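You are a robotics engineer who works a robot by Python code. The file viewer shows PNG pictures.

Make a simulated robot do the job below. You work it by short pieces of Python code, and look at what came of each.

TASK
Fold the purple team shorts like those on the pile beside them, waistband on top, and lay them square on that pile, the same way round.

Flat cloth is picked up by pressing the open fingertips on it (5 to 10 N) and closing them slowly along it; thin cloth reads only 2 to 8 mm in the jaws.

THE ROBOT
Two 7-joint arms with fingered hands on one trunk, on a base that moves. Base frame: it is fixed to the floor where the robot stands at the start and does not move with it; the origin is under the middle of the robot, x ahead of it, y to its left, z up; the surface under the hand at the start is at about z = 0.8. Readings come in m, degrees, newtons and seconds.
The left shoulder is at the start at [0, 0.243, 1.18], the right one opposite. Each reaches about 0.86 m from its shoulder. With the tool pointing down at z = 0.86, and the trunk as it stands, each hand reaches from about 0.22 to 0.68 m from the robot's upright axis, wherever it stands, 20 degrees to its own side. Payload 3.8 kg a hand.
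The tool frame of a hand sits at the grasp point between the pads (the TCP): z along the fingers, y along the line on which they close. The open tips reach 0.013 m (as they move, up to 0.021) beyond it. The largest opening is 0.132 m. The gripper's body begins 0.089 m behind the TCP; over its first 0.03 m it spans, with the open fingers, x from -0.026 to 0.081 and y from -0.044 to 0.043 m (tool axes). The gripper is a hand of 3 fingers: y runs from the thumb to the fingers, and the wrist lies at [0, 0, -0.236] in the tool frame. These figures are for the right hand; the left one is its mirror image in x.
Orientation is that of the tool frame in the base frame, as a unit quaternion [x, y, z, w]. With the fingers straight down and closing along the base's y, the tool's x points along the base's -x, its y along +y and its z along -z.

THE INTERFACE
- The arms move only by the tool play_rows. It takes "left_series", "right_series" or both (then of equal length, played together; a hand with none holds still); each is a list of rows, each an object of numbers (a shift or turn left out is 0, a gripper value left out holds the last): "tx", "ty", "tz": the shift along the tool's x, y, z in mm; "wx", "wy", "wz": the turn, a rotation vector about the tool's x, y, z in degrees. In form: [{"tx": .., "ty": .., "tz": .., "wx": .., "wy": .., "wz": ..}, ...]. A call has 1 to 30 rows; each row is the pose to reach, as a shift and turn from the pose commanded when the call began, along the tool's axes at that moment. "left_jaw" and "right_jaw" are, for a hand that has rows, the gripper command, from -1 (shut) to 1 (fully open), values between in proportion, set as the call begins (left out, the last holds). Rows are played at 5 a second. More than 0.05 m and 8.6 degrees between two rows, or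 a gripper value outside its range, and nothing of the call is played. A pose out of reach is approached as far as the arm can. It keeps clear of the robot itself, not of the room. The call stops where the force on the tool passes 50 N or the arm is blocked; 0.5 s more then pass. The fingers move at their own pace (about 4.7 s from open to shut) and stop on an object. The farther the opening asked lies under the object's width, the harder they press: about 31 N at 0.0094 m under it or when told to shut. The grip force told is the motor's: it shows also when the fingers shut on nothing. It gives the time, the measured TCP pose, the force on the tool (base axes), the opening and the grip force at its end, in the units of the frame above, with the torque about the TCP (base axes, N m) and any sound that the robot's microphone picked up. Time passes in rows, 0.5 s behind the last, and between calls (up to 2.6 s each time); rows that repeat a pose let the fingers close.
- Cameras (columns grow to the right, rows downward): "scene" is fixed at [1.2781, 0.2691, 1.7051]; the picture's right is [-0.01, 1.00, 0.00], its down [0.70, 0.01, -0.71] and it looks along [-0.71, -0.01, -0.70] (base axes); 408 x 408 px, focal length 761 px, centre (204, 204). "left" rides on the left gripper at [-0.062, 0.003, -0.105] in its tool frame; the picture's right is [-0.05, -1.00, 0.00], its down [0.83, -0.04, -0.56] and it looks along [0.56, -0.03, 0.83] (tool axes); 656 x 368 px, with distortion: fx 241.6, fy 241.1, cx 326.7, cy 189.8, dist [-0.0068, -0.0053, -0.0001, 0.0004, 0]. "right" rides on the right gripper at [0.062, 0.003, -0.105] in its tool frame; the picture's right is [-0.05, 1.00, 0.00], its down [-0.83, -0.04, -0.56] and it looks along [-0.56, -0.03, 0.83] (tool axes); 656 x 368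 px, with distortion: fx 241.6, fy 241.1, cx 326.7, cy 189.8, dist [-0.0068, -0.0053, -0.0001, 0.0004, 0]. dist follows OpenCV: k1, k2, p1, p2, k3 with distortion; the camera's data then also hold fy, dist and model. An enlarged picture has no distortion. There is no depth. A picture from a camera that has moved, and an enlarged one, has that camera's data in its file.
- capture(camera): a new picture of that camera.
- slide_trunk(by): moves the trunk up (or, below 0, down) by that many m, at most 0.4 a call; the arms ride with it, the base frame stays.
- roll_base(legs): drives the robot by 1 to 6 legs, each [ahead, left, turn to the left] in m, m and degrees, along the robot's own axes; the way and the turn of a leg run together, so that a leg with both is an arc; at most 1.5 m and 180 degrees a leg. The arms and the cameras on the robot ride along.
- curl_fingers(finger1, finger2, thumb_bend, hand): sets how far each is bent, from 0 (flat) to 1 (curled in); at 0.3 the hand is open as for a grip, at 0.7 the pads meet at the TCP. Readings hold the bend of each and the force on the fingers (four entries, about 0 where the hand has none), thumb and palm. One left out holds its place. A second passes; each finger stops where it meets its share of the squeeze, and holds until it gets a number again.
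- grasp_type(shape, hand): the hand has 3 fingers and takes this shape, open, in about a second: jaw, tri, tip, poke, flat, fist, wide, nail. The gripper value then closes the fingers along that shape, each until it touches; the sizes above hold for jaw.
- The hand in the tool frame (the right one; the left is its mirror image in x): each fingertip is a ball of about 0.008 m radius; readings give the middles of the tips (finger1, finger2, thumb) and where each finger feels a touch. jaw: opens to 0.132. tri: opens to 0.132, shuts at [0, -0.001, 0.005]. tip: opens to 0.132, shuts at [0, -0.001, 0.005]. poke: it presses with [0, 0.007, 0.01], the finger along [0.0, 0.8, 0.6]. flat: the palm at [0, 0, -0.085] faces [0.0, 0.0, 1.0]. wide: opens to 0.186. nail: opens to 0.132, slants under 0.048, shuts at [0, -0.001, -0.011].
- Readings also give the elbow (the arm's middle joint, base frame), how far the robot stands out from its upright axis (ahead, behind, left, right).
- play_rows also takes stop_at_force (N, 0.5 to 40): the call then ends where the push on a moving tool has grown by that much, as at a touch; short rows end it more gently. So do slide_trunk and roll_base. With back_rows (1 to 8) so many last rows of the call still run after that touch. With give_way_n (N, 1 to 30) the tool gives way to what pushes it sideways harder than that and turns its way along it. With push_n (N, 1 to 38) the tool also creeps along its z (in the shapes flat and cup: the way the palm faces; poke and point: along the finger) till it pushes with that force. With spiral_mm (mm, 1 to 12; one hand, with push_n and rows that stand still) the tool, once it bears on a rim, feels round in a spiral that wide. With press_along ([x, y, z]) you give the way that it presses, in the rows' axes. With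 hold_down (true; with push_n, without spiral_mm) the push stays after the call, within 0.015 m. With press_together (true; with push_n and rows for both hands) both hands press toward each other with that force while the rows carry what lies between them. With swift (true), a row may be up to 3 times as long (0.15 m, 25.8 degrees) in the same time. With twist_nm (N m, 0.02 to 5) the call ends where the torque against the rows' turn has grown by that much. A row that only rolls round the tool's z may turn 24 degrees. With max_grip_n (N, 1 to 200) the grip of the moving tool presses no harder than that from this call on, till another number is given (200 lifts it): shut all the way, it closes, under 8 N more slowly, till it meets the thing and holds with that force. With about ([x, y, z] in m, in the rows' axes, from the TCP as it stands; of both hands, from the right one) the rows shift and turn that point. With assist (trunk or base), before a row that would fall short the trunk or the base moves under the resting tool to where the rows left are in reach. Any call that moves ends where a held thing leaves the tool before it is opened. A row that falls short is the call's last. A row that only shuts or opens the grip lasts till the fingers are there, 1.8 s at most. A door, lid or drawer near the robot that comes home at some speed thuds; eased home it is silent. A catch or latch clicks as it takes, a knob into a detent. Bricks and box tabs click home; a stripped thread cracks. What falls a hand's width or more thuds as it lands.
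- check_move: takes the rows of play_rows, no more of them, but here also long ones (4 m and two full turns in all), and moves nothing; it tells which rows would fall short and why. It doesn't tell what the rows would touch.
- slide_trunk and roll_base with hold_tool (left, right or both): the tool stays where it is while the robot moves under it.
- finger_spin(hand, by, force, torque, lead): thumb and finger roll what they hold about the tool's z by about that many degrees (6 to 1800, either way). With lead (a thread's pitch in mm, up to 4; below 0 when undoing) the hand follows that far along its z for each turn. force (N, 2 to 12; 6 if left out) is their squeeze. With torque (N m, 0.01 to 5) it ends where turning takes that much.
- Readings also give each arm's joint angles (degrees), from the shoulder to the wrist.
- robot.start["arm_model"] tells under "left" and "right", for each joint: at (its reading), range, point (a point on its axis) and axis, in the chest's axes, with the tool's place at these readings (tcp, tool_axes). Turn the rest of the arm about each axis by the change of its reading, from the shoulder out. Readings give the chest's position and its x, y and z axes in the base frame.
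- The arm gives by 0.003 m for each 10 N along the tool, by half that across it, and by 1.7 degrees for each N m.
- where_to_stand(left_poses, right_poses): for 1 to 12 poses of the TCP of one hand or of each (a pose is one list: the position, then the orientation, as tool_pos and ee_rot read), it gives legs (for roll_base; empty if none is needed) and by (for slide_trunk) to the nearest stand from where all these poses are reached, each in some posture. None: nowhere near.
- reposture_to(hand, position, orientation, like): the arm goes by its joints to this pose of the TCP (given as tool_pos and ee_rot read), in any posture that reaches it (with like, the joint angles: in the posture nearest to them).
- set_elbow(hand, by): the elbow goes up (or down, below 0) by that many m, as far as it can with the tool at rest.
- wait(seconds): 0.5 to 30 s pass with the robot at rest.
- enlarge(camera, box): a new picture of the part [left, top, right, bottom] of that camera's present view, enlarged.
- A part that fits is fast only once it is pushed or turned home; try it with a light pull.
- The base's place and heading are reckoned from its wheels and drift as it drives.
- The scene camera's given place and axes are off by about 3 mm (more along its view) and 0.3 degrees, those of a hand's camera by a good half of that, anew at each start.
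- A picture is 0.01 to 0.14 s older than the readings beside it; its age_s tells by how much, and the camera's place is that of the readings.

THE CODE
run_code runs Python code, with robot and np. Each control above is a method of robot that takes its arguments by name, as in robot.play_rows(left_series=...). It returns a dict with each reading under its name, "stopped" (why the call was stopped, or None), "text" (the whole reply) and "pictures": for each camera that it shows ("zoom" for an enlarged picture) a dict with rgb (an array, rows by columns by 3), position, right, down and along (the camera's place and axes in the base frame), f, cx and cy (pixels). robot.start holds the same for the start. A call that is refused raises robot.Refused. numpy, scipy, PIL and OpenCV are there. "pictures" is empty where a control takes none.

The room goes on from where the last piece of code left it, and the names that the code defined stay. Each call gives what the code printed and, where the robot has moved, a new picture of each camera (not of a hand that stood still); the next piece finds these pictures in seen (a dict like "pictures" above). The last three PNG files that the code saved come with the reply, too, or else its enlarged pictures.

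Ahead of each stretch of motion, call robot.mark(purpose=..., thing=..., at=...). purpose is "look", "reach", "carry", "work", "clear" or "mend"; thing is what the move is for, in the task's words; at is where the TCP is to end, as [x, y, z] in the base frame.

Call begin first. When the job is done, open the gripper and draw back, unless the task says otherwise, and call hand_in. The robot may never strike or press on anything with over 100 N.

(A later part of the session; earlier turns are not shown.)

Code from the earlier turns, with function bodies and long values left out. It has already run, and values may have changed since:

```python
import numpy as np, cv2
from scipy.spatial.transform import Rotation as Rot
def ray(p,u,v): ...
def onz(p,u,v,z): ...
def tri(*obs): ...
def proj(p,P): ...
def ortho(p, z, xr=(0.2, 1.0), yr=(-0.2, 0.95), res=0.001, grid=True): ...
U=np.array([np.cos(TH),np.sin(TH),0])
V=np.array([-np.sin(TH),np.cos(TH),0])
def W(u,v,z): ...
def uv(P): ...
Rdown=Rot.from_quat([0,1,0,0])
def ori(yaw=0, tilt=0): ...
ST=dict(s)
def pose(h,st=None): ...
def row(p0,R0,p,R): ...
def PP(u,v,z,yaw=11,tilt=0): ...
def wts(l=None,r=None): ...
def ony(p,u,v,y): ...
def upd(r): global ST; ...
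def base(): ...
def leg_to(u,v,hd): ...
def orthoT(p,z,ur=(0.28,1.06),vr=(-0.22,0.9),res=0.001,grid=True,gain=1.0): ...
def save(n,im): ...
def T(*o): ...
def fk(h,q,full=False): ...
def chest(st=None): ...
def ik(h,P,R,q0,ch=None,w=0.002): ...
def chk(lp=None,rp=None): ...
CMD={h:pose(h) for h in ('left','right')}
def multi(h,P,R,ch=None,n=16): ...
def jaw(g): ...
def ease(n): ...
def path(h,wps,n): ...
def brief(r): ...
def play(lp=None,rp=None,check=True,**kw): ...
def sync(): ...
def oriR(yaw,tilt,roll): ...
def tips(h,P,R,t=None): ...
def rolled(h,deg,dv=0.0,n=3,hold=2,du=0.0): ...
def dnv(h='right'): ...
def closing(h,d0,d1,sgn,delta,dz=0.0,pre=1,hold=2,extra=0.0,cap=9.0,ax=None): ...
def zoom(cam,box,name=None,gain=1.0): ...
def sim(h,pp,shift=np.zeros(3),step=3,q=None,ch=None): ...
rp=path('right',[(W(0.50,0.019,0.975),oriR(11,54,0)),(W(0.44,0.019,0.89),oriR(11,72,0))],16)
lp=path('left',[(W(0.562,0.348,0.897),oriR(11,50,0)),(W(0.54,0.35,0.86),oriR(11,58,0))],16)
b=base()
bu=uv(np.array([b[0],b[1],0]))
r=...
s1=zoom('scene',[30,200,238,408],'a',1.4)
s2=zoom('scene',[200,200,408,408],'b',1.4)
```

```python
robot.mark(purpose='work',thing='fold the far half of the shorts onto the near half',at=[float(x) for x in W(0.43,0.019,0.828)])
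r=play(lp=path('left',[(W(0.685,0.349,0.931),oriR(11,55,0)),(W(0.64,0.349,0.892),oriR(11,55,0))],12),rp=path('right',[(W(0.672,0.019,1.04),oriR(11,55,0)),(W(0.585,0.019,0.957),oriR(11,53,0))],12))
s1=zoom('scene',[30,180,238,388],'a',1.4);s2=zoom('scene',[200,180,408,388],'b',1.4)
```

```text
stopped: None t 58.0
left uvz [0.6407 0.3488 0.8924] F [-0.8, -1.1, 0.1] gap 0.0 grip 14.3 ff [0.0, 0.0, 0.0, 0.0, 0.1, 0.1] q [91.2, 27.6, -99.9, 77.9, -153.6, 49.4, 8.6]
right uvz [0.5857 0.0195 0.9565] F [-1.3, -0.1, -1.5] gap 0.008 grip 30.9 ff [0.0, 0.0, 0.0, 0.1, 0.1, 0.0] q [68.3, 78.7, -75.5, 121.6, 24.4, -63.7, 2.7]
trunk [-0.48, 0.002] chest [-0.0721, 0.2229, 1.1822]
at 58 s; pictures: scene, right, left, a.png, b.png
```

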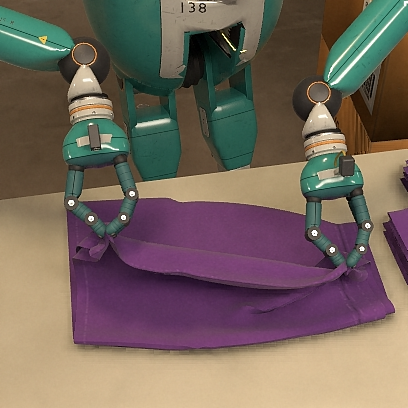

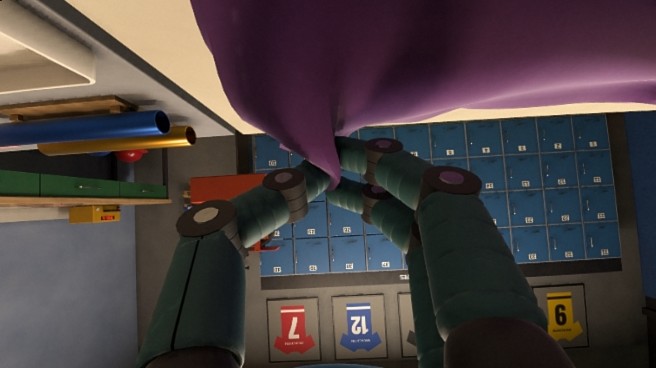

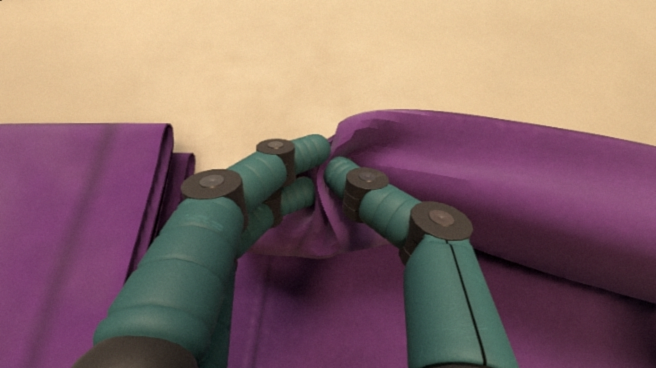

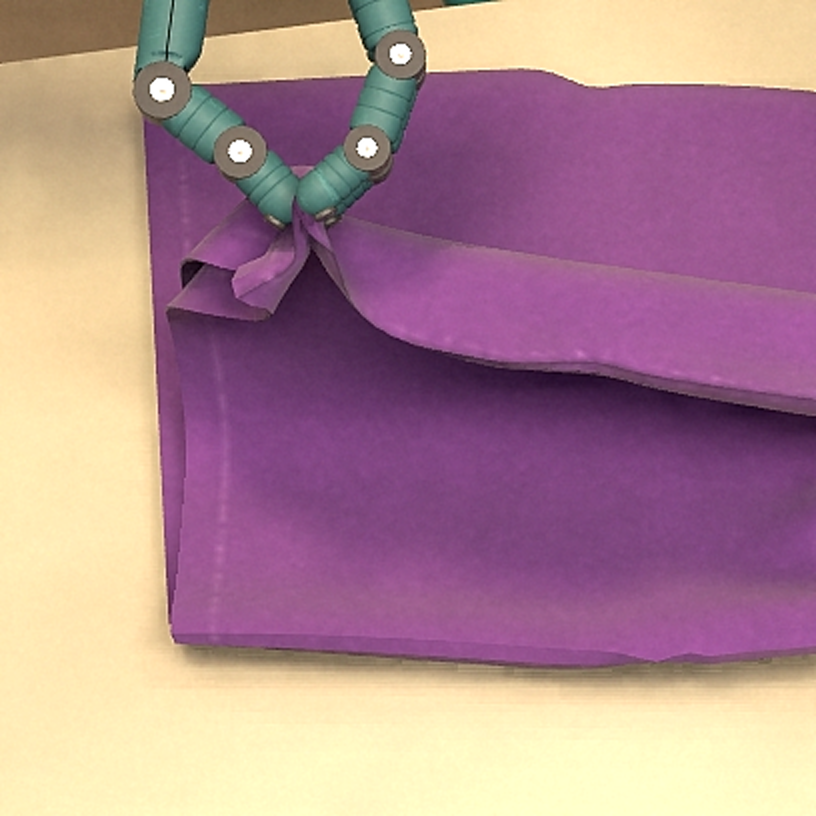

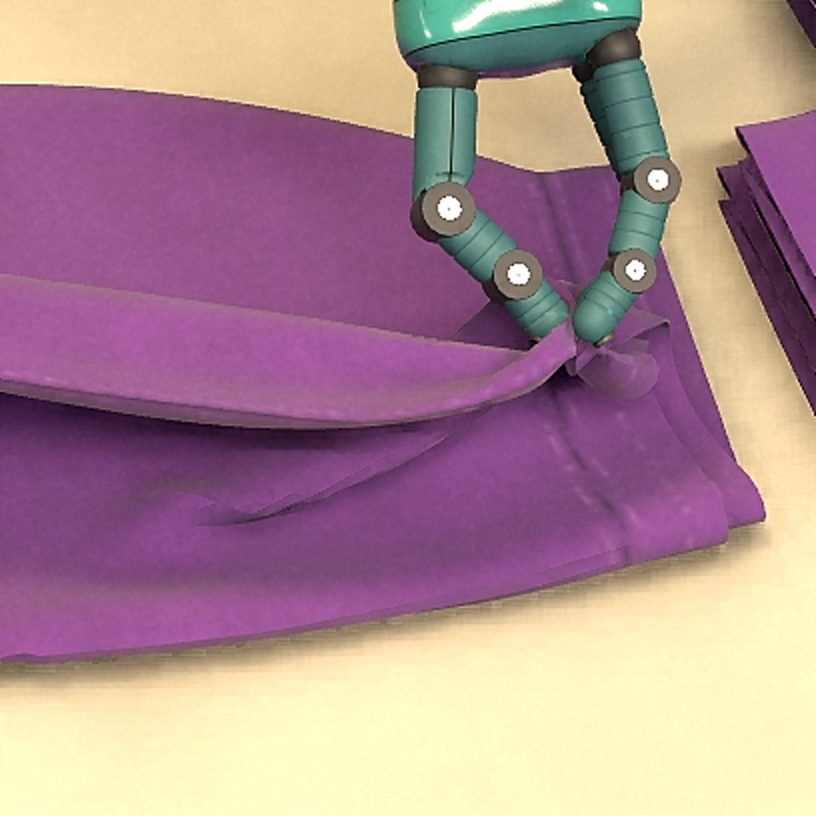

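```python
print('fold waist',uv(onz(s2,363,270,0.812)).round(3),'crotch',uv(onz(s1,328,330,0.812)).round(3),'inner',uv(onz(s1,87,321,0.812)).round(3))
r=play(lp=path('left',[(W(0.605,0.35,0.861),oriR(11,55,0)),(W(0.578,0.352,0.838),oriR(11,55,0))],14),rp=path('right',[(W(0.51,0.018,0.892),oriR(11,50,0)),(W(0.44,0.017,0.832),oriR(11,46,0))],14))
s1=zoom('scene',[30,160,238,368],'a',1.4);s2=zoom('scene',[200,160,408,368],'b',1.4)
```

```text
fold waist [0.69  0.4   0.812] crotch [0.693 0.122 0.812] inner [ 0.655 -0.047  0.812]
stopped: None t 61.5
left uvz [0.577  0.3498 0.8379] F [-1.9, -5.8, 0.0] gap 0.0 grip 30.6 ff [0.0, 0.0, 0.0, 0.1, 0.0, 0.0] q [88.1, 28.8, -106.4, 89.1, -164.3, 56.4, 22.4]
right uvz [0.4416 0.0191 0.8326] F [0.8, 4.9, -1.0] gap 0.007 grip 30.8 ff [0.1, 0.0, 0.0, 0.0, 0.0, 0.1] q [51.0, 75.6, -83.6, 135.5, 3.9, -73.8, 16.8]
trunk [-0.48, 0.002] chest [-0.0721, 0.2229, 1.1822]
at 61 s; pictures: scene, right, left, a.png, b.png
```

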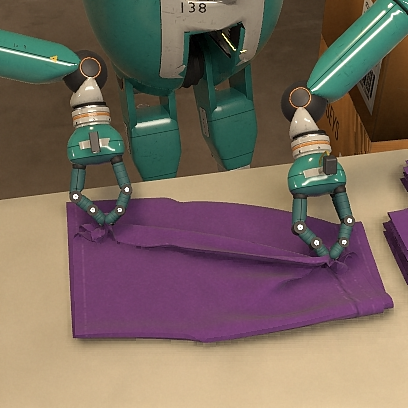

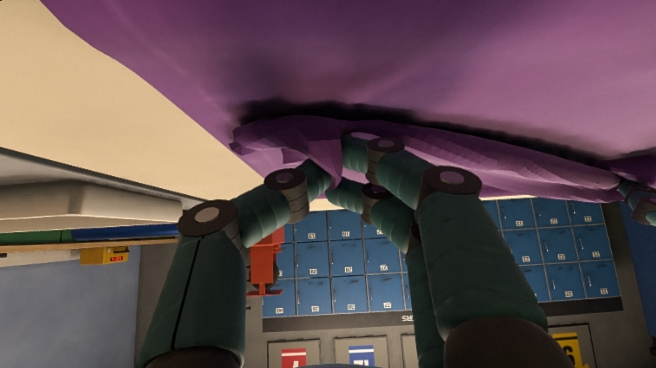

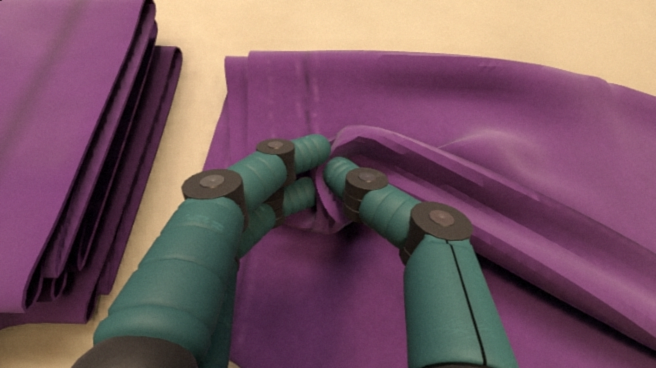

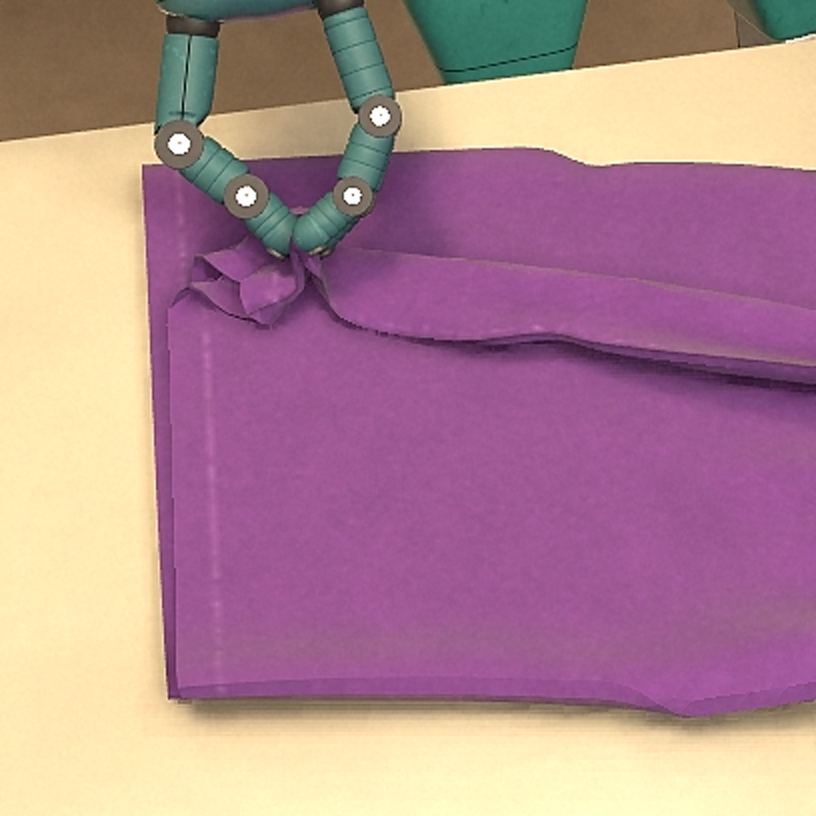

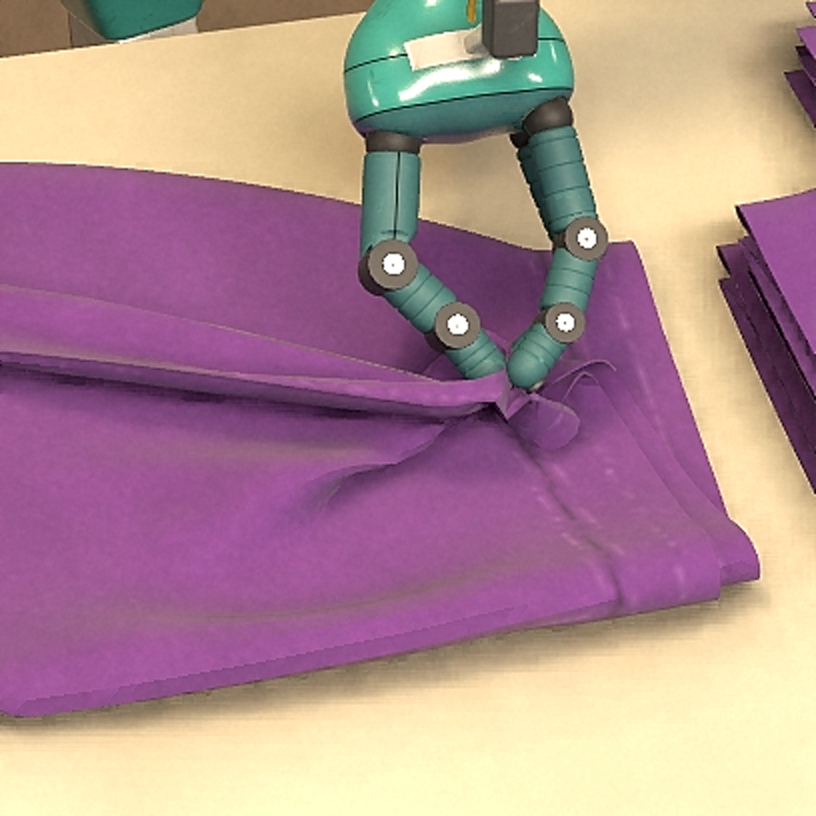

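```python
robot.mark(purpose='clear',thing='far edge of the purple team shorts',at=[float(x) for x in W(0.42,0.017,0.89)])
pl,Rl=CMD['left'];pr,Rr_=CMD['right']
r=play(lp=[(pl-V*0.002-U*0.001*k,Rl) for k in range(6)],rp=[(pr+V*0.002-U*0.001*k,Rr_) for k in range(6)],left_jaw=jaw(0.045),right_jaw=jaw(0.045),check=False)
r=play(lp=path('left',[(W(0.545,0.352,0.858),oriR(11,52,0)),(W(0.53,0.355,0.91),oriR(11,42,0))],9),rp=path('right',[(W(0.42,0.017,0.85),oriR(11,42,0)),(W(0.425,0.017,0.90),oriR(11,25,0))],9))
s1=zoom('scene',[30,160,238,368],'a',1.4);s2=zoom('scene',[200,160,408,368],'b',1.4)
```

```text
stopped: None t 63.6
left uvz [0.5733 0.3501 0.8384] F [-0.8, -0.8, 0.4] gap 0.0333 grip 0.8 ff [0.0, 0.1, 0.0, 0.0, 0.1, 0.0] q [88.7, 28.5, -107.5, 89.7, -164.1, 57.2, 23.6]
right uvz [0.4359 0.0198 0.8319] F [-1.1, -0.5, -1.0] gap 0.0458 grip 0.0 ff [0.0, 0.0, 0.0, 0.0, 0.0, 0.1] q [50.6, 75.2, -83.8, 136.1, 3.7, -74.9, 16.8]
trunk [-0.48, 0.002] chest [-0.0725, 0.2228, 1.1825]
stopped: None t 65.8
left uvz [0.5298 0.3546 0.9109] F [-1.0, -0.7, -0.2] gap 0.0458 grip 0.0 ff [0.0, 0.0, 0.1, 0.1, 0.0, 0.0] q [101.7, 37.5, -105.1, 103.1, -136.9, 56.5, 11.3]
right uvz [0.425  0.018  0.9004] F [-0.7, -0.4, -1.1] gap 0.0458 grip 0.1 ff [0.0, 0.0, 0.0, 0.0, 0.1, 0.0] q [69.4, 85.2, -78.2, 137.1, 52.7, -69.2, -1.3]
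trunk [-0.48, 0.002] chest [-0.0724, 0.2229, 1.1824]
at 66 s; pictures: scene, right, left, a.png, b.png
```

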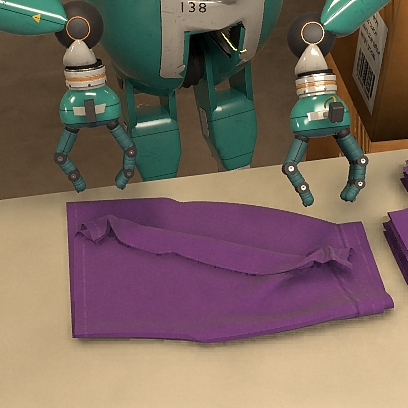

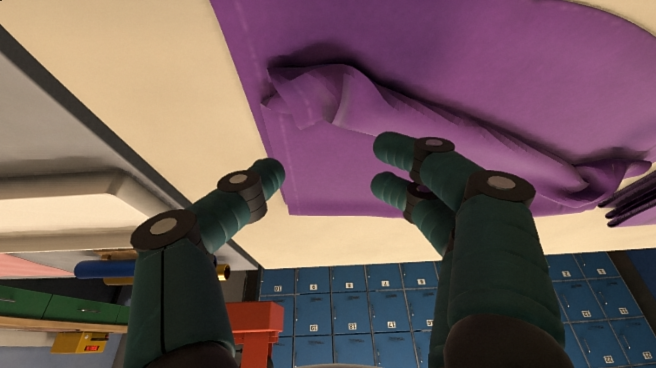

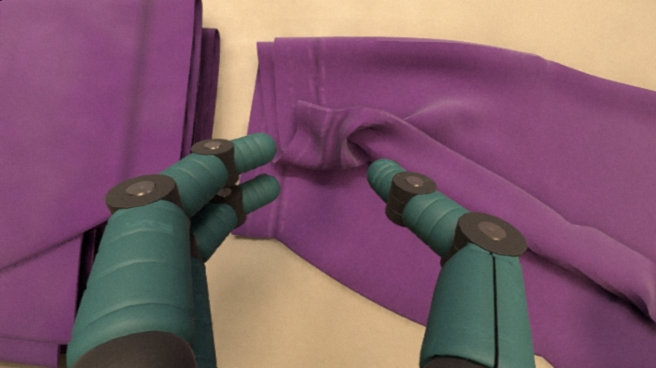

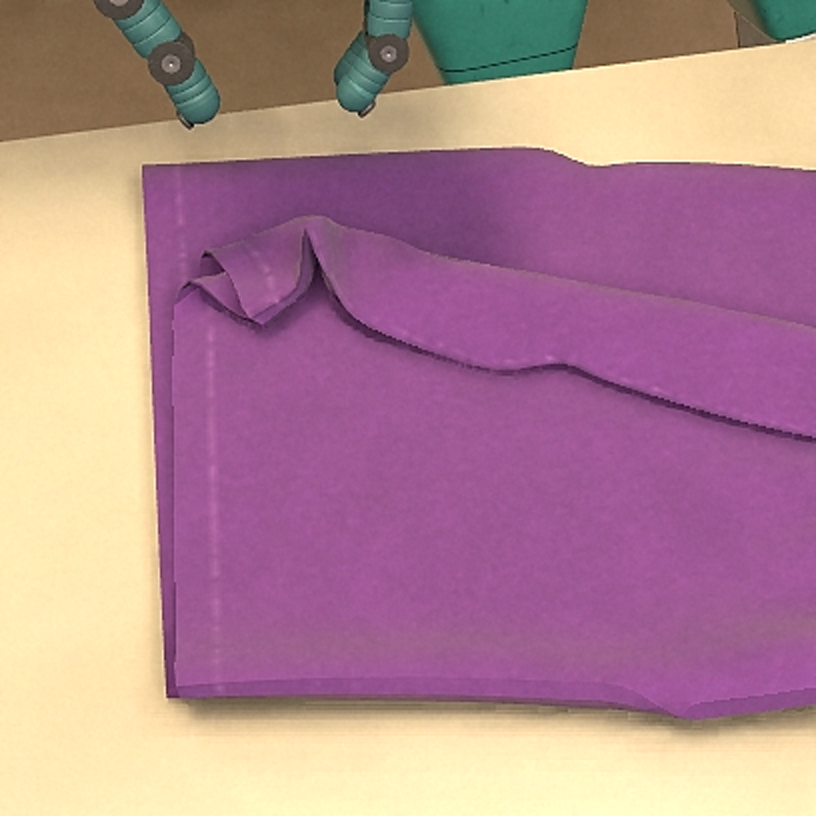

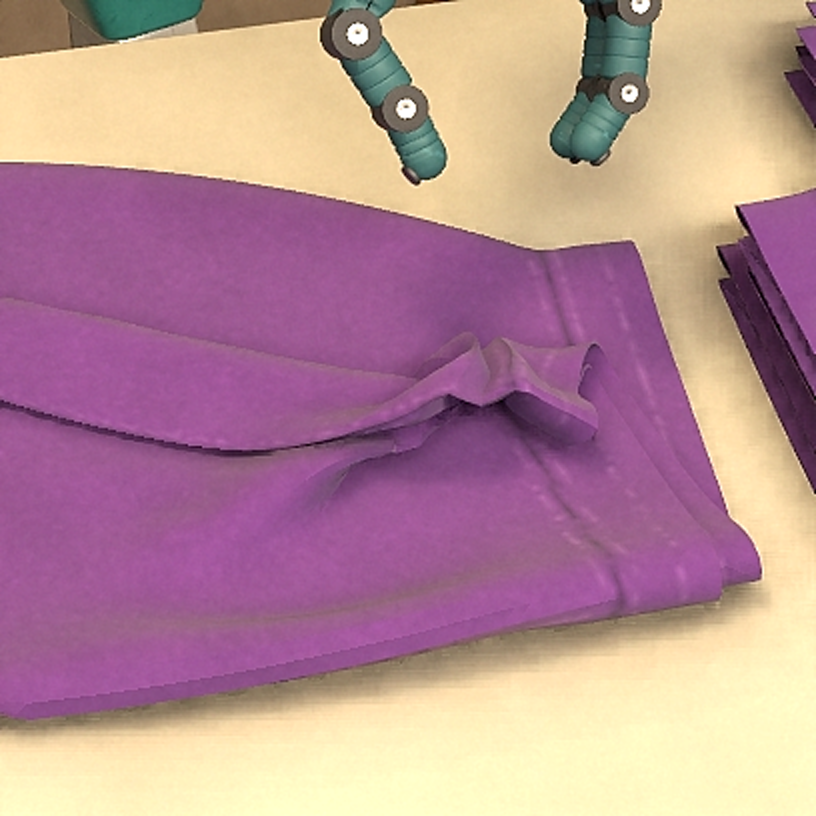

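```python
P6=dict(seen)
sf=zoom('scene',[55,125,405,408])
kw=dict(vr=(-0.1,0.5),ur=(0.32,0.74),res=0.0005,gain=1.4)
save('a',orthoT(P6['scene'],0.815,**kw));save('b',orthoT(P6['left'],0.812,**kw));save('c',orthoT(P6['right'],0.812,**kw))
print('hem tip',T((s1,128,161),(P6['right'],303,125)))
print('hem bump',T((s1,153,115),(P6['right'],347,78)))
print('low waist corner',T((s2,317,121),(P6['left'],234,236)))
print('fold waist corner',T((s2,381,289),(P6['left'],258,43)))
print('waist tip',T((s2,299,220),(P6['left'],297,101)))
print('inner hem',T((s1,85,348),(P6['right'],289,214)))
```

```text
hem tip (array([ 0.4696, -0.0016,  0.8169]), [0.0014, 0.0014])
hem bump (array([0.4253, 0.0285, 0.822 ]), [0.0069, 0.0069])
low waist corner (array([0.4926, 0.4323, 0.8069]), [0.0006, 0.0006])
fold waist corner (array([0.677 , 0.4206, 0.8167]), [0.003, 0.003])
waist tip (array([0.6119, 0.3775, 0.8292]), [0.0038, 0.0038])
inner hem (array([ 0.645 , -0.0462,  0.8132]), [0.0019, 0.0019])
at 66 s; pictures: a.png, b.png, c.png
```

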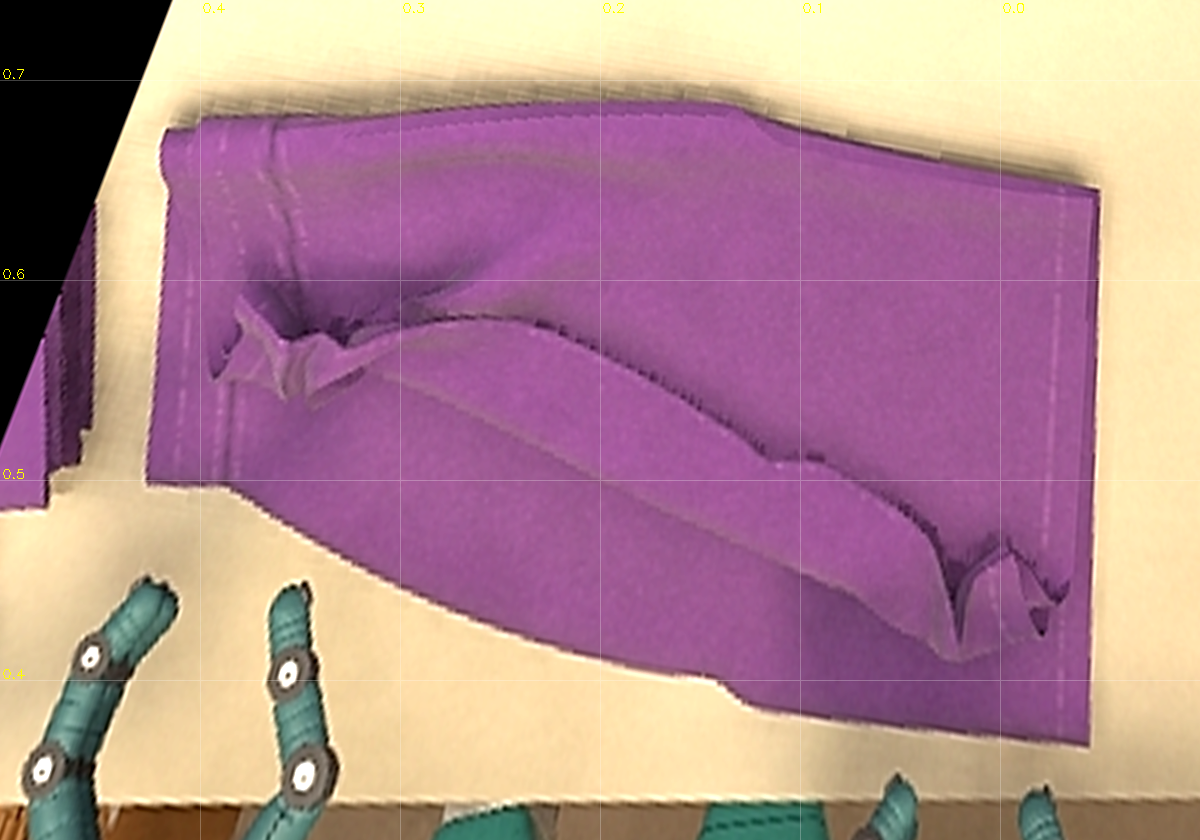

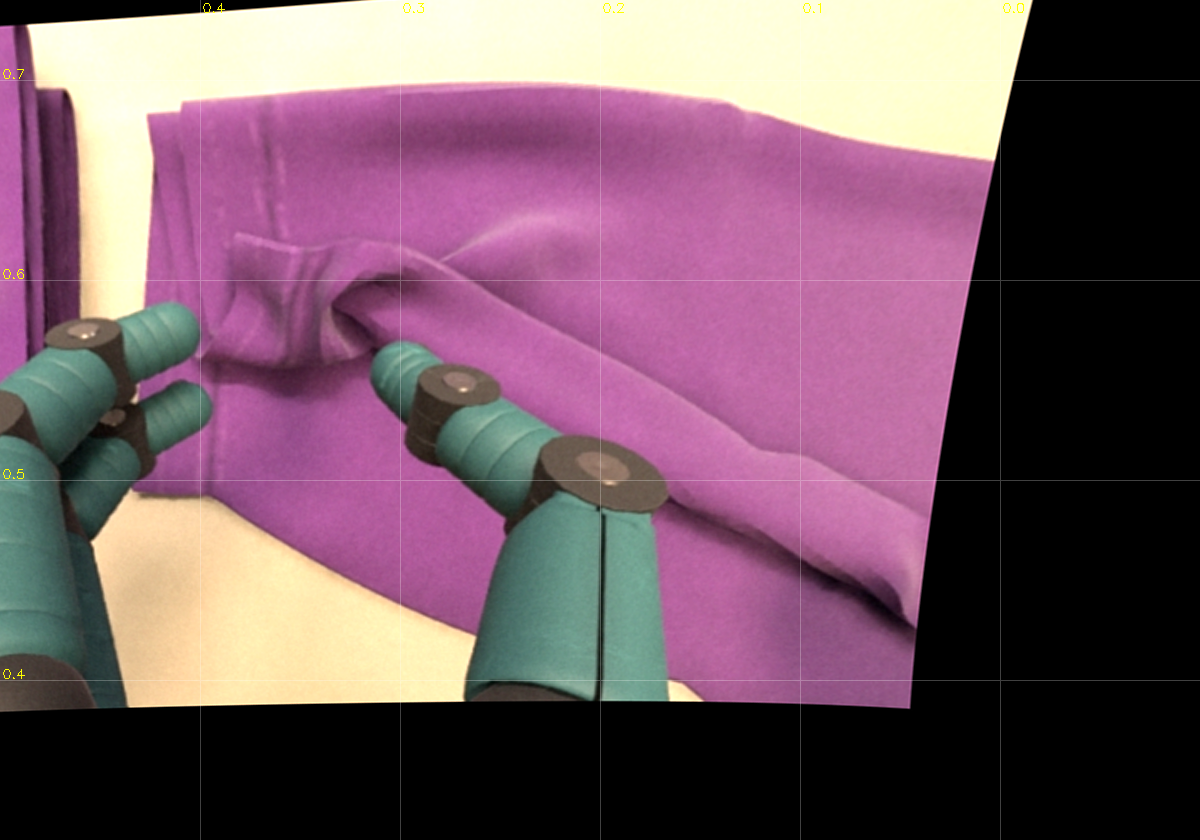

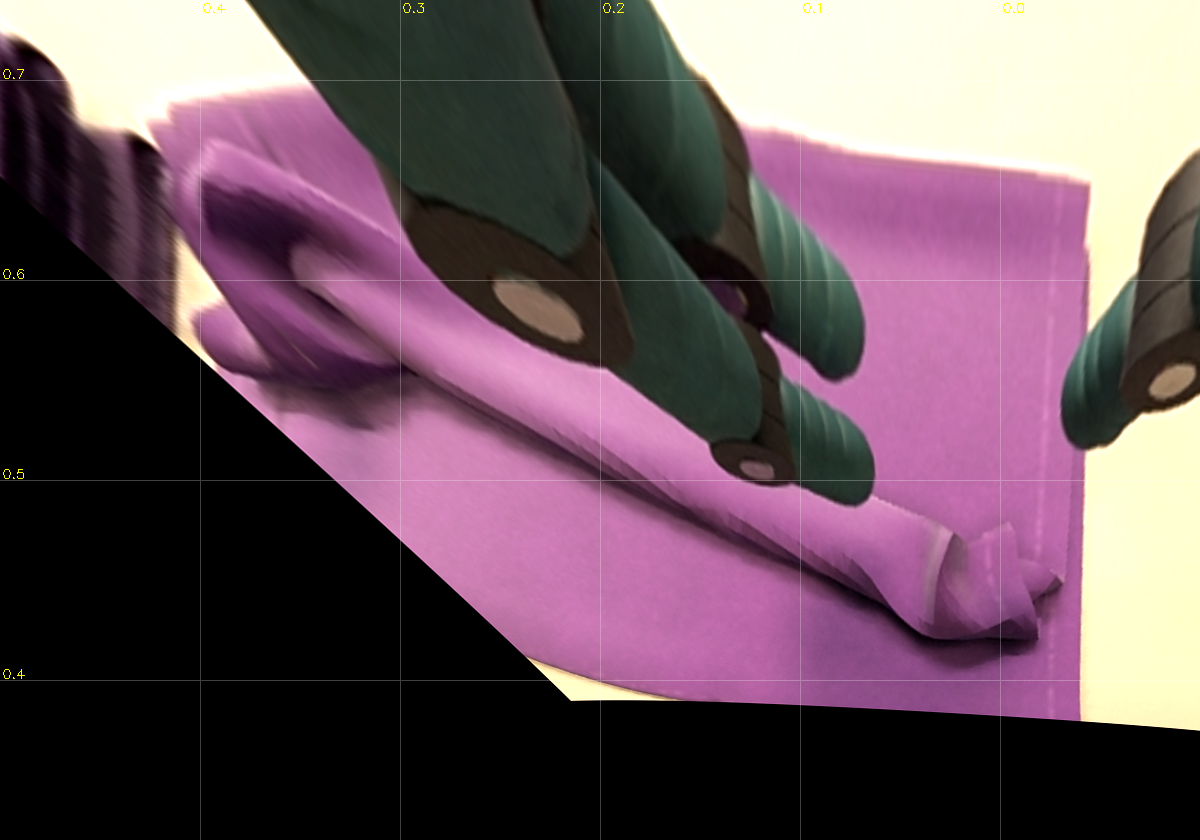

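```python
def ori2(yaw,tilt=0,roll=0): return Rot.from_euler('z',yaw+11,degrees=True)*Rot.from_euler('x',roll,degrees=True)*Rot.from_euler('y',-tilt,degrees=True)*Rdown
robot.mark(purpose='mend',thing='turned-back edge of the purple team shorts',at=[float(x) for x in W(0.517,0.056,0.82)])
RR=ori2(-26,0,0.4);RL=ori2(-17,13,1.4)
PR=W(0.519,0.056,0.832);PL=W(0.625,0.31,0.832)
tw=np.array([[0.012,0.066,0.005],[-0.012,0.066,0.005],[0,-0.067,0.004]])
print(tips('r',PR,RR,tw).round(3),tips('l',PL,RL,tw).round(3))
r=play(lp=path('left',[(W(0.60,0.32,0.895),ori2(-12,20,1)),(W(0.625,0.31,0.86),RL),(PL,RL)],16),rp=path('right',[(W(0.50,0.05,0.885),ori2(-18,6,0)),(W(0.519,0.056,0.855),RR),(PR,RR)],16),left_jaw=jaw(0.118),right_jaw=jaw(0.116))
F0={h:np.array(r[h+'_contact_force']) for h in ('left','right')};M0={h:np.array(r[h+'_moment']) for h in ('left','right')}
r=play(lp=[CMD['left']]*8,rp=[CMD['right']]*8,push_n=1.5,check=False)
for h in ('left','right'): print(np.array(r[h+'_contact_force'])-F0[h],np.array(r[h+'_moment'])-M0[h],tips(h,*pose(h)).round(4))
```

```text
[[ 0.537  0.121  0.827]
 [ 0.559  0.11   0.827]
 [ 0.49  -0.004  0.828]] [[0.634 0.376 0.826]
 [0.657 0.369 0.831]
 [0.606 0.246 0.826]]
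left hand would fall short: row 13, 14, 15, 16 (row 13: the arm is stretched; short by 0.005 m and 1.0 degrees; the last pose is in reach with the trunk moved by -0.1 m; with assist the robot looks for a place from which the rows are in reach)
left fingertips at the last pose, as now bent (base frame): [[0.57, 0.453, 0.831], [0.547, 0.454, 0.826], [0.552, 0.391, 0.828]]
right fingertips at the last pose, as now bent (base frame): [[0.495, 0.187, 0.827], [0.518, 0.18, 0.827], [0.491, 0.123, 0.827]]
Traceback (most recent call last):
  File "code34", line 8, in <module>
    r=play(lp=path('left',[(W(0.60,0.32,0.895),ori2(-12,20,1)),(W(0.625,0.31,0.86),RL),(PL,RL)],16),rp=path('right',[(W(0.50,0.05,0.885),ori2(-18,6,0)),(W(0.519,0.056,0.855),RR),(PR,RR)],16),left_jaw=jaw(0.118),right_jaw=jaw(0.116))
  File "code14", line 26, in play
    if 'every row is in reach' not in t: print(t); raise RuntimeError('not in reach')
                                                   ^^^^^^^^^^^^^^^^^^^^^^^^^^^^^^^^^^
RuntimeError: not in reach
at 66 s; pictures: scene
```

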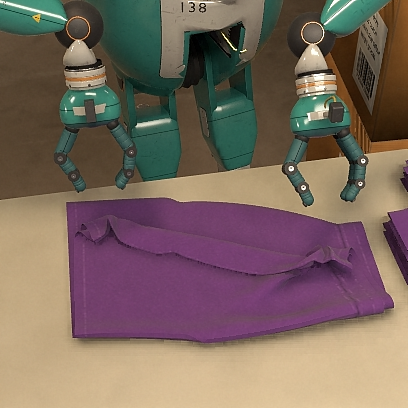

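```python
RL=ori2(-17,23,2.3);PL=W(0.622,0.31,0.833)
print(tips('l',PL,RL,tw).round(3))
print(chk(lp=[(PL+[0,0,0.03],RL),(PL-[0,0,0.015],RL)]).split('\n')[0])
r=play(lp=path('left',[(W(0.595,0.32,0.895),ori2(-12,28,1)),(W(0.622,0.31,0.86),RL),(PL,RL)],16),rp=path('right',[(W(0.50,0.05,0.885),ori2(-18,6,0)),(W(0.519,0.056,0.855),RR),(PR,RR)],16),left_jaw=jaw(0.118),right_jaw=jaw(0.116))
F0={h:np.array(r[h+'_contact_force']) for h in ('left','right')};M0={h:np.array(r[h+'_moment']) for h in ('left','right')}
r=play(lp=[CMD['left']]*8,rp=[CMD['right']]*8,push_n=1.5,check=False)
for h in ('left','right'): print(np.array(r[h+'_contact_force'])-F0[h],np.array(r[h+'_moment'])-M0[h],tips(h,*pose(h)).round(4))
```

```text
[[0.633 0.376 0.826]
 [0.654 0.369 0.836]
 [0.604 0.246 0.827]]
every row is in reach
stopped: None t 69.5
left uvz [0.6219 0.3098 0.8342] F [-0.5, -0.6, 0.4] gap 0.1193 grip 0.0 ff [0.0, 0.1, 0.0, 0.0, 0.0, 0.1] q [93.6, 13.1, -99.5, 44.8, -88.1, 47.9, -62.2]
right uvz [0.5196 0.0566 0.8321] F [0.1, 0.0, -0.1] gap 0.1148 grip 0.0 ff [0.1, 0.0, 0.0, 0.0, 0.0, 0.0] q [73.0, 60.6, -76.7, 89.2, 85.1, -73.6, -9.5]
trunk [-0.48, 0.002] chest [-0.0722, 0.2229, 1.1821]
stopped: None t 71.4
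left uvz [0.6234 0.3094 0.8304] F [-0.7, -0.6, 0.0] gap 0.1193 grip 0.1 ff [0.0, 0.0, 0.1, 0.0, 0.0, 0.0] q [93.1, 12.4, -99.3, 43.3, -87.8, 47.8, -63.2]
right uvz [0.5196 0.0564 0.8267] F [0.4, 0.0, -0.1] gap 0.1148 grip 0.1 ff [0.0, 0.0, 0.0, 0.0, 0.1, 0.0] q [72.5, 60.3, -76.9, 88.8, 84.7, -73.1, -9.6]
trunk [-0.48, 0.002] chest [-0.0721, 0.2229, 1.1821]
[-0.2  0.  -0.4] [ 0.   -0.04  0.01] [[0.6559 0.3696 0.8327]
 [0.634  0.3766 0.8246]
 [0.6045 0.2434 0.8239]]
[0.3 0.  0. ] [0.   0.05 0.  ] [[ 0.5378  0.1206  0.8232]
 [ 0.559   0.1089  0.8224]
 [ 0.4906 -0.0037  0.822 ]]
at 71 s; pictures: scene, right, left
```

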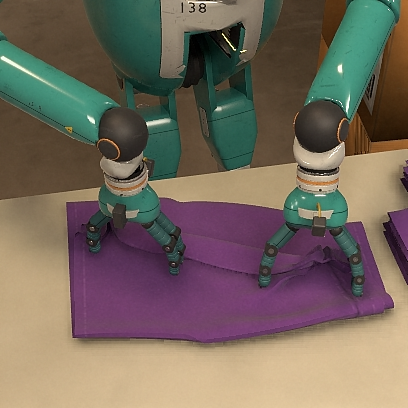

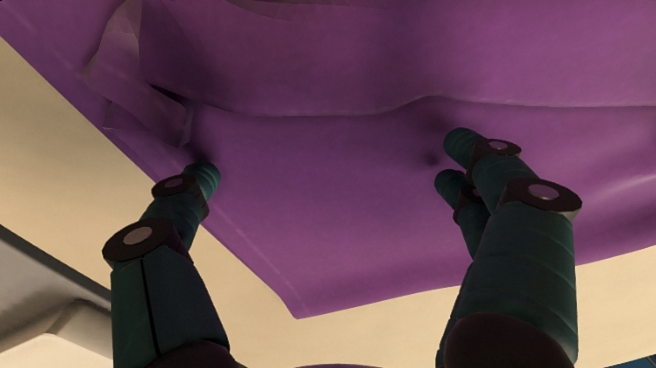

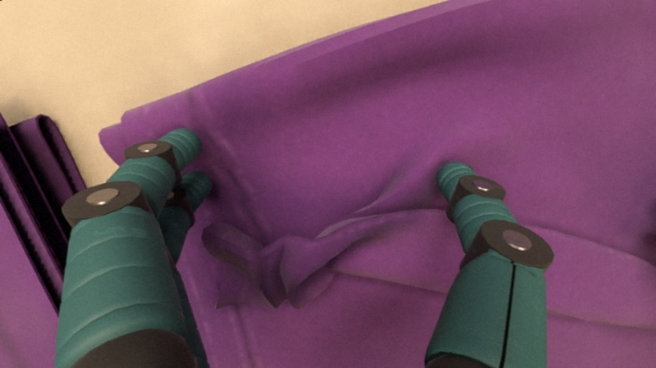

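```python
r=play(lp=[CMD['left']]*10,rp=[CMD['right']]*10,push_n=2.5,check=False)
for h in ('left','right'): print(np.array(r[h+'_contact_force'])-F0[h],r.get(h+'_mean force'),np.array(r[h+'_moment'])-M0[h],tips(h,*pose(h)).round(4))
```

```text
stopped: None t 73.8
left uvz [0.6268 0.309  0.8232] F [-0.8, -0.3, 0.2] gap 0.1193 grip 0.1 ff [0.0, 0.0, 0.0, 0.1, 0.0, 0.0] q [92.0, 10.6, -98.8, 39.6, -87.2, 47.7, -65.5]
right uvz [0.5196 0.0557 0.8166] F [0.1, 0.0, 0.7] gap 0.1148 grip 0.0 ff [0.0, 0.1, 0.0, 0.0, 0.0, 0.0] q [71.7, 59.6, -77.1, 87.9, 84.0, -72.3, -9.8]
trunk [-0.48, 0.002] chest [-0.0722, 0.2229, 1.1821]
[-0.3  0.3 -0.2] [-0.58, -0.38, 0.06] [-0.05 -0.03 -0.02] [[0.6593 0.3691 0.8255]
 [0.6374 0.3762 0.8174]
 [0.6079 0.2429 0.8167]]
[0.  0.  0.8] [0.37, -0.11, 0.08] [-0.03 -0.02  0.  ] [[ 0.5378  0.1199  0.8131]
 [ 0.559   0.1082  0.8123]
 [ 0.4906 -0.0044  0.8119]]
at 74 s; pictures: scene, right, left
```

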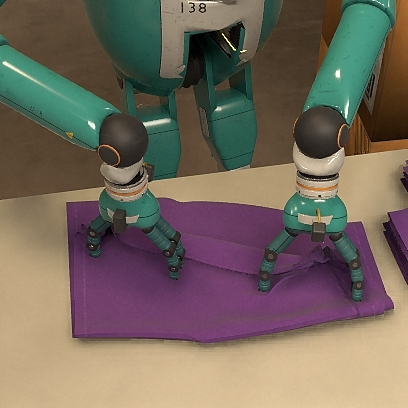

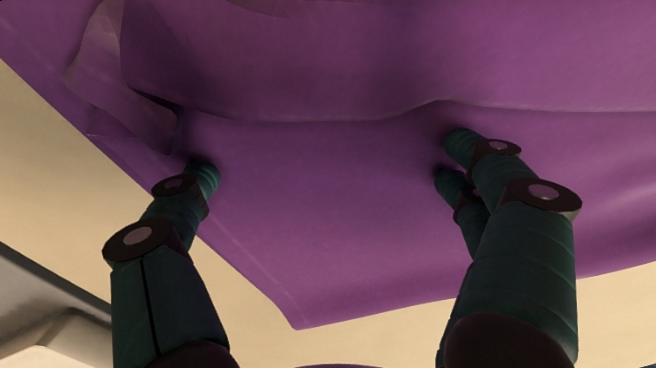

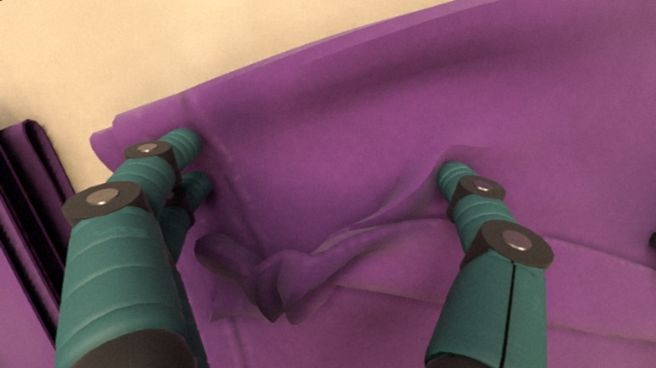

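```python
robot.mark(purpose='mend',thing='brush the turned-back edge of the shorts flat',at=[float(x) for x in W(0.362,0.034,0.8186)])
RL=CMD['left'][1]
lp=path('left',[(W(0.620,0.310,0.8215),RL),(W(0.535,0.329,0.8215),RL)],12)
rp=[(W(0.5196,0.056,0.8186),CMD['right'][1])]
CM=CMD['right'];CMD['right']=rp[0];rp+=path('right',[(W(0.435,0.044,0.8186),ori2(-19,0,0.4))],11);CMD['right']=CM
r=play(lp=lp,rp=rp)
s1=zoom('scene',[30,160,238,368],'a',1.4);s2=zoom('scene',[200,160,408,368],'b',1.4)
```

```text
stopped: None t 76.7
left uvz [0.535  0.3292 0.8214] F [-0.1, -0.4, 0.2] gap 0.1193 grip 0.0 ff [0.0, 0.0, 0.0, 0.1, 0.1, 0.0] q [97.5, 27.2, -107.5, 79.8, -104.9, 43.3, -32.7]
right uvz [0.4347 0.0445 0.8181] F [0.6, 0.2, 0.2] gap 0.1148 grip 0.2 ff [0.1, 0.0, 0.1, 0.0, 0.0, 0.1] q [67.4, 69.0, -77.4, 109.6, 78.8, -70.8, -3.6]
trunk [-0.48, 0.002] chest [-0.0721, 0.2229, 1.1821]
at 77 s; pictures: scene, right, left, a.png, b.png
```

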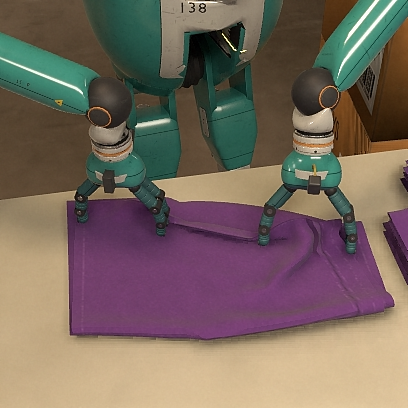

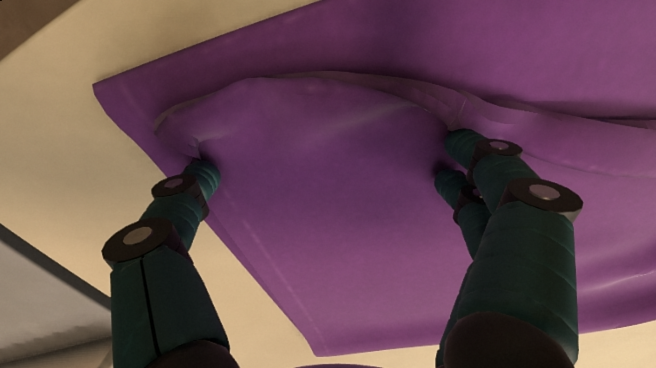

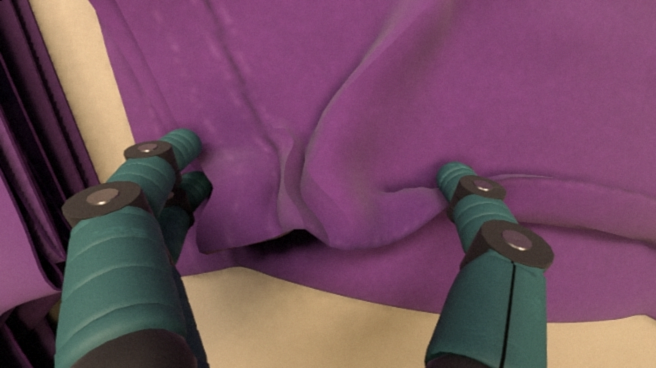

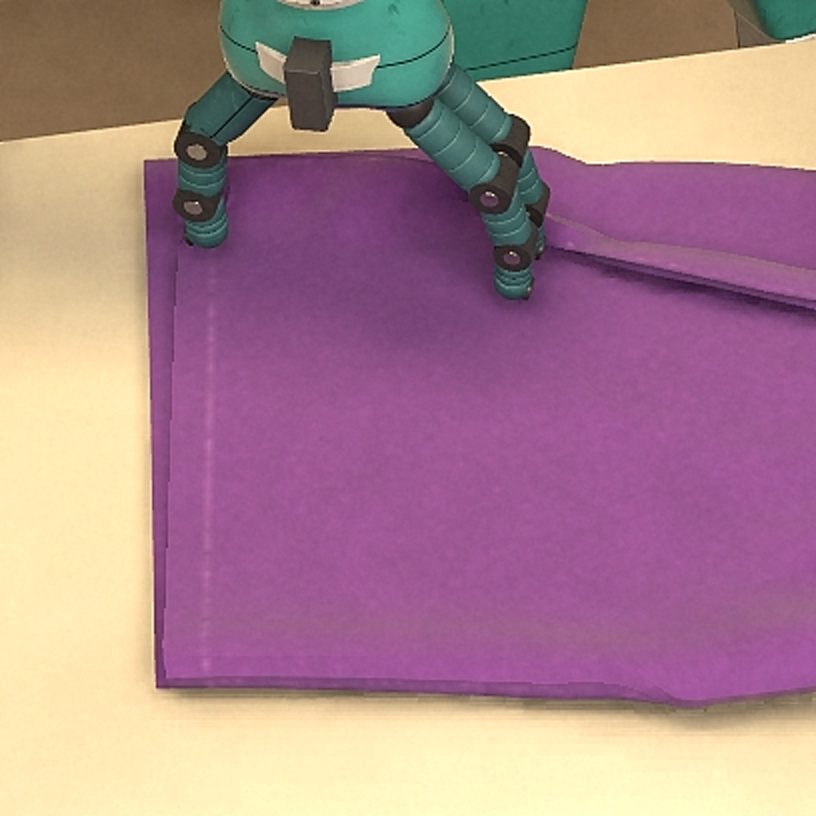

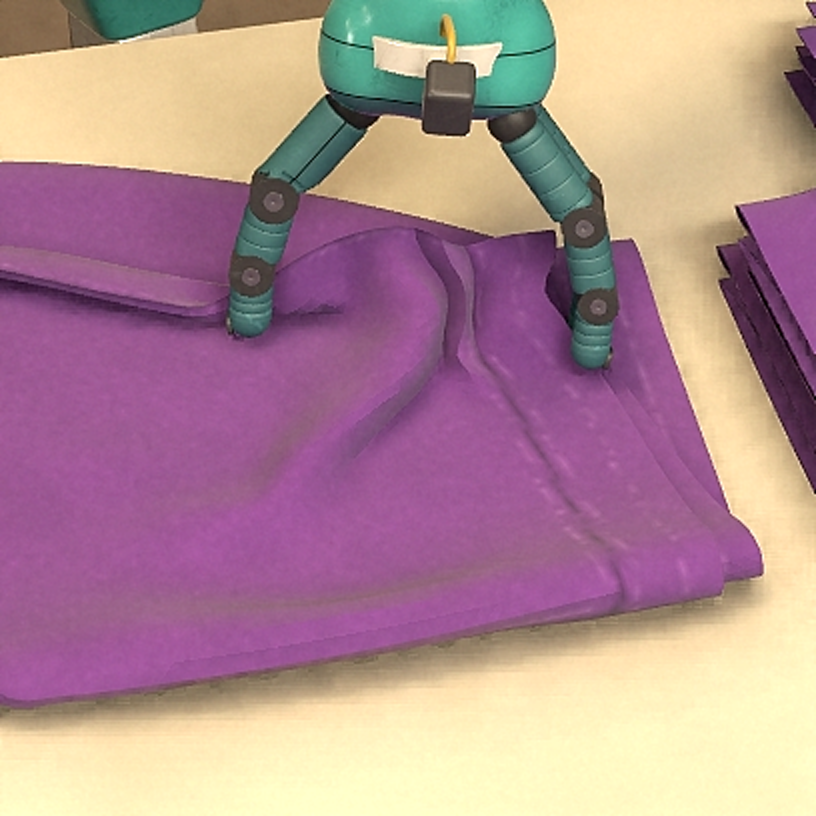

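```python
lp=path('left',[(W(0.455,0.348,0.8222),RL),(W(0.44,0.348,0.832),RL),(W(0.45,0.345,0.87),RL)],15)
Re=ori2(-12,0,0.4)
rp=path('right',[(W(0.375,0.04,0.8195),Re),(W(0.36,0.04,0.829),Re),(W(0.38,0.045,0.875),Re)],15)
r=play(lp=lp,rp=rp)
s1=zoom('scene',[30,160,238,368],'a',1.4);s2=zoom('scene',[200,160,408,368],'b',1.4)
```

```text
stopped: None t 80.3
left uvz [0.4501 0.3458 0.8692] F [-0.6, -0.6, 0.1] gap 0.119 grip 0.0 ff [0.0, 0.0, 0.0, 0.0, 0.1, 0.0] q [103.9, 38.8, -108.6, 106.5, -114.8, 48.6, -15.1]
right uvz [0.3803 0.0462 0.8748] F [0.3, -0.1, 0.0] gap 0.1148 grip 0.1 ff [0.0, 0.0, 0.0, 0.0, 0.0, 0.1] q [71.2, 76.7, -76.3, 125.3, 81.6, -74.2, -2.2]
trunk [-0.48, 0.002] chest [-0.0726, 0.2227, 1.1826]
at 80 s; pictures: scene, right, left, a.png, b.png
```

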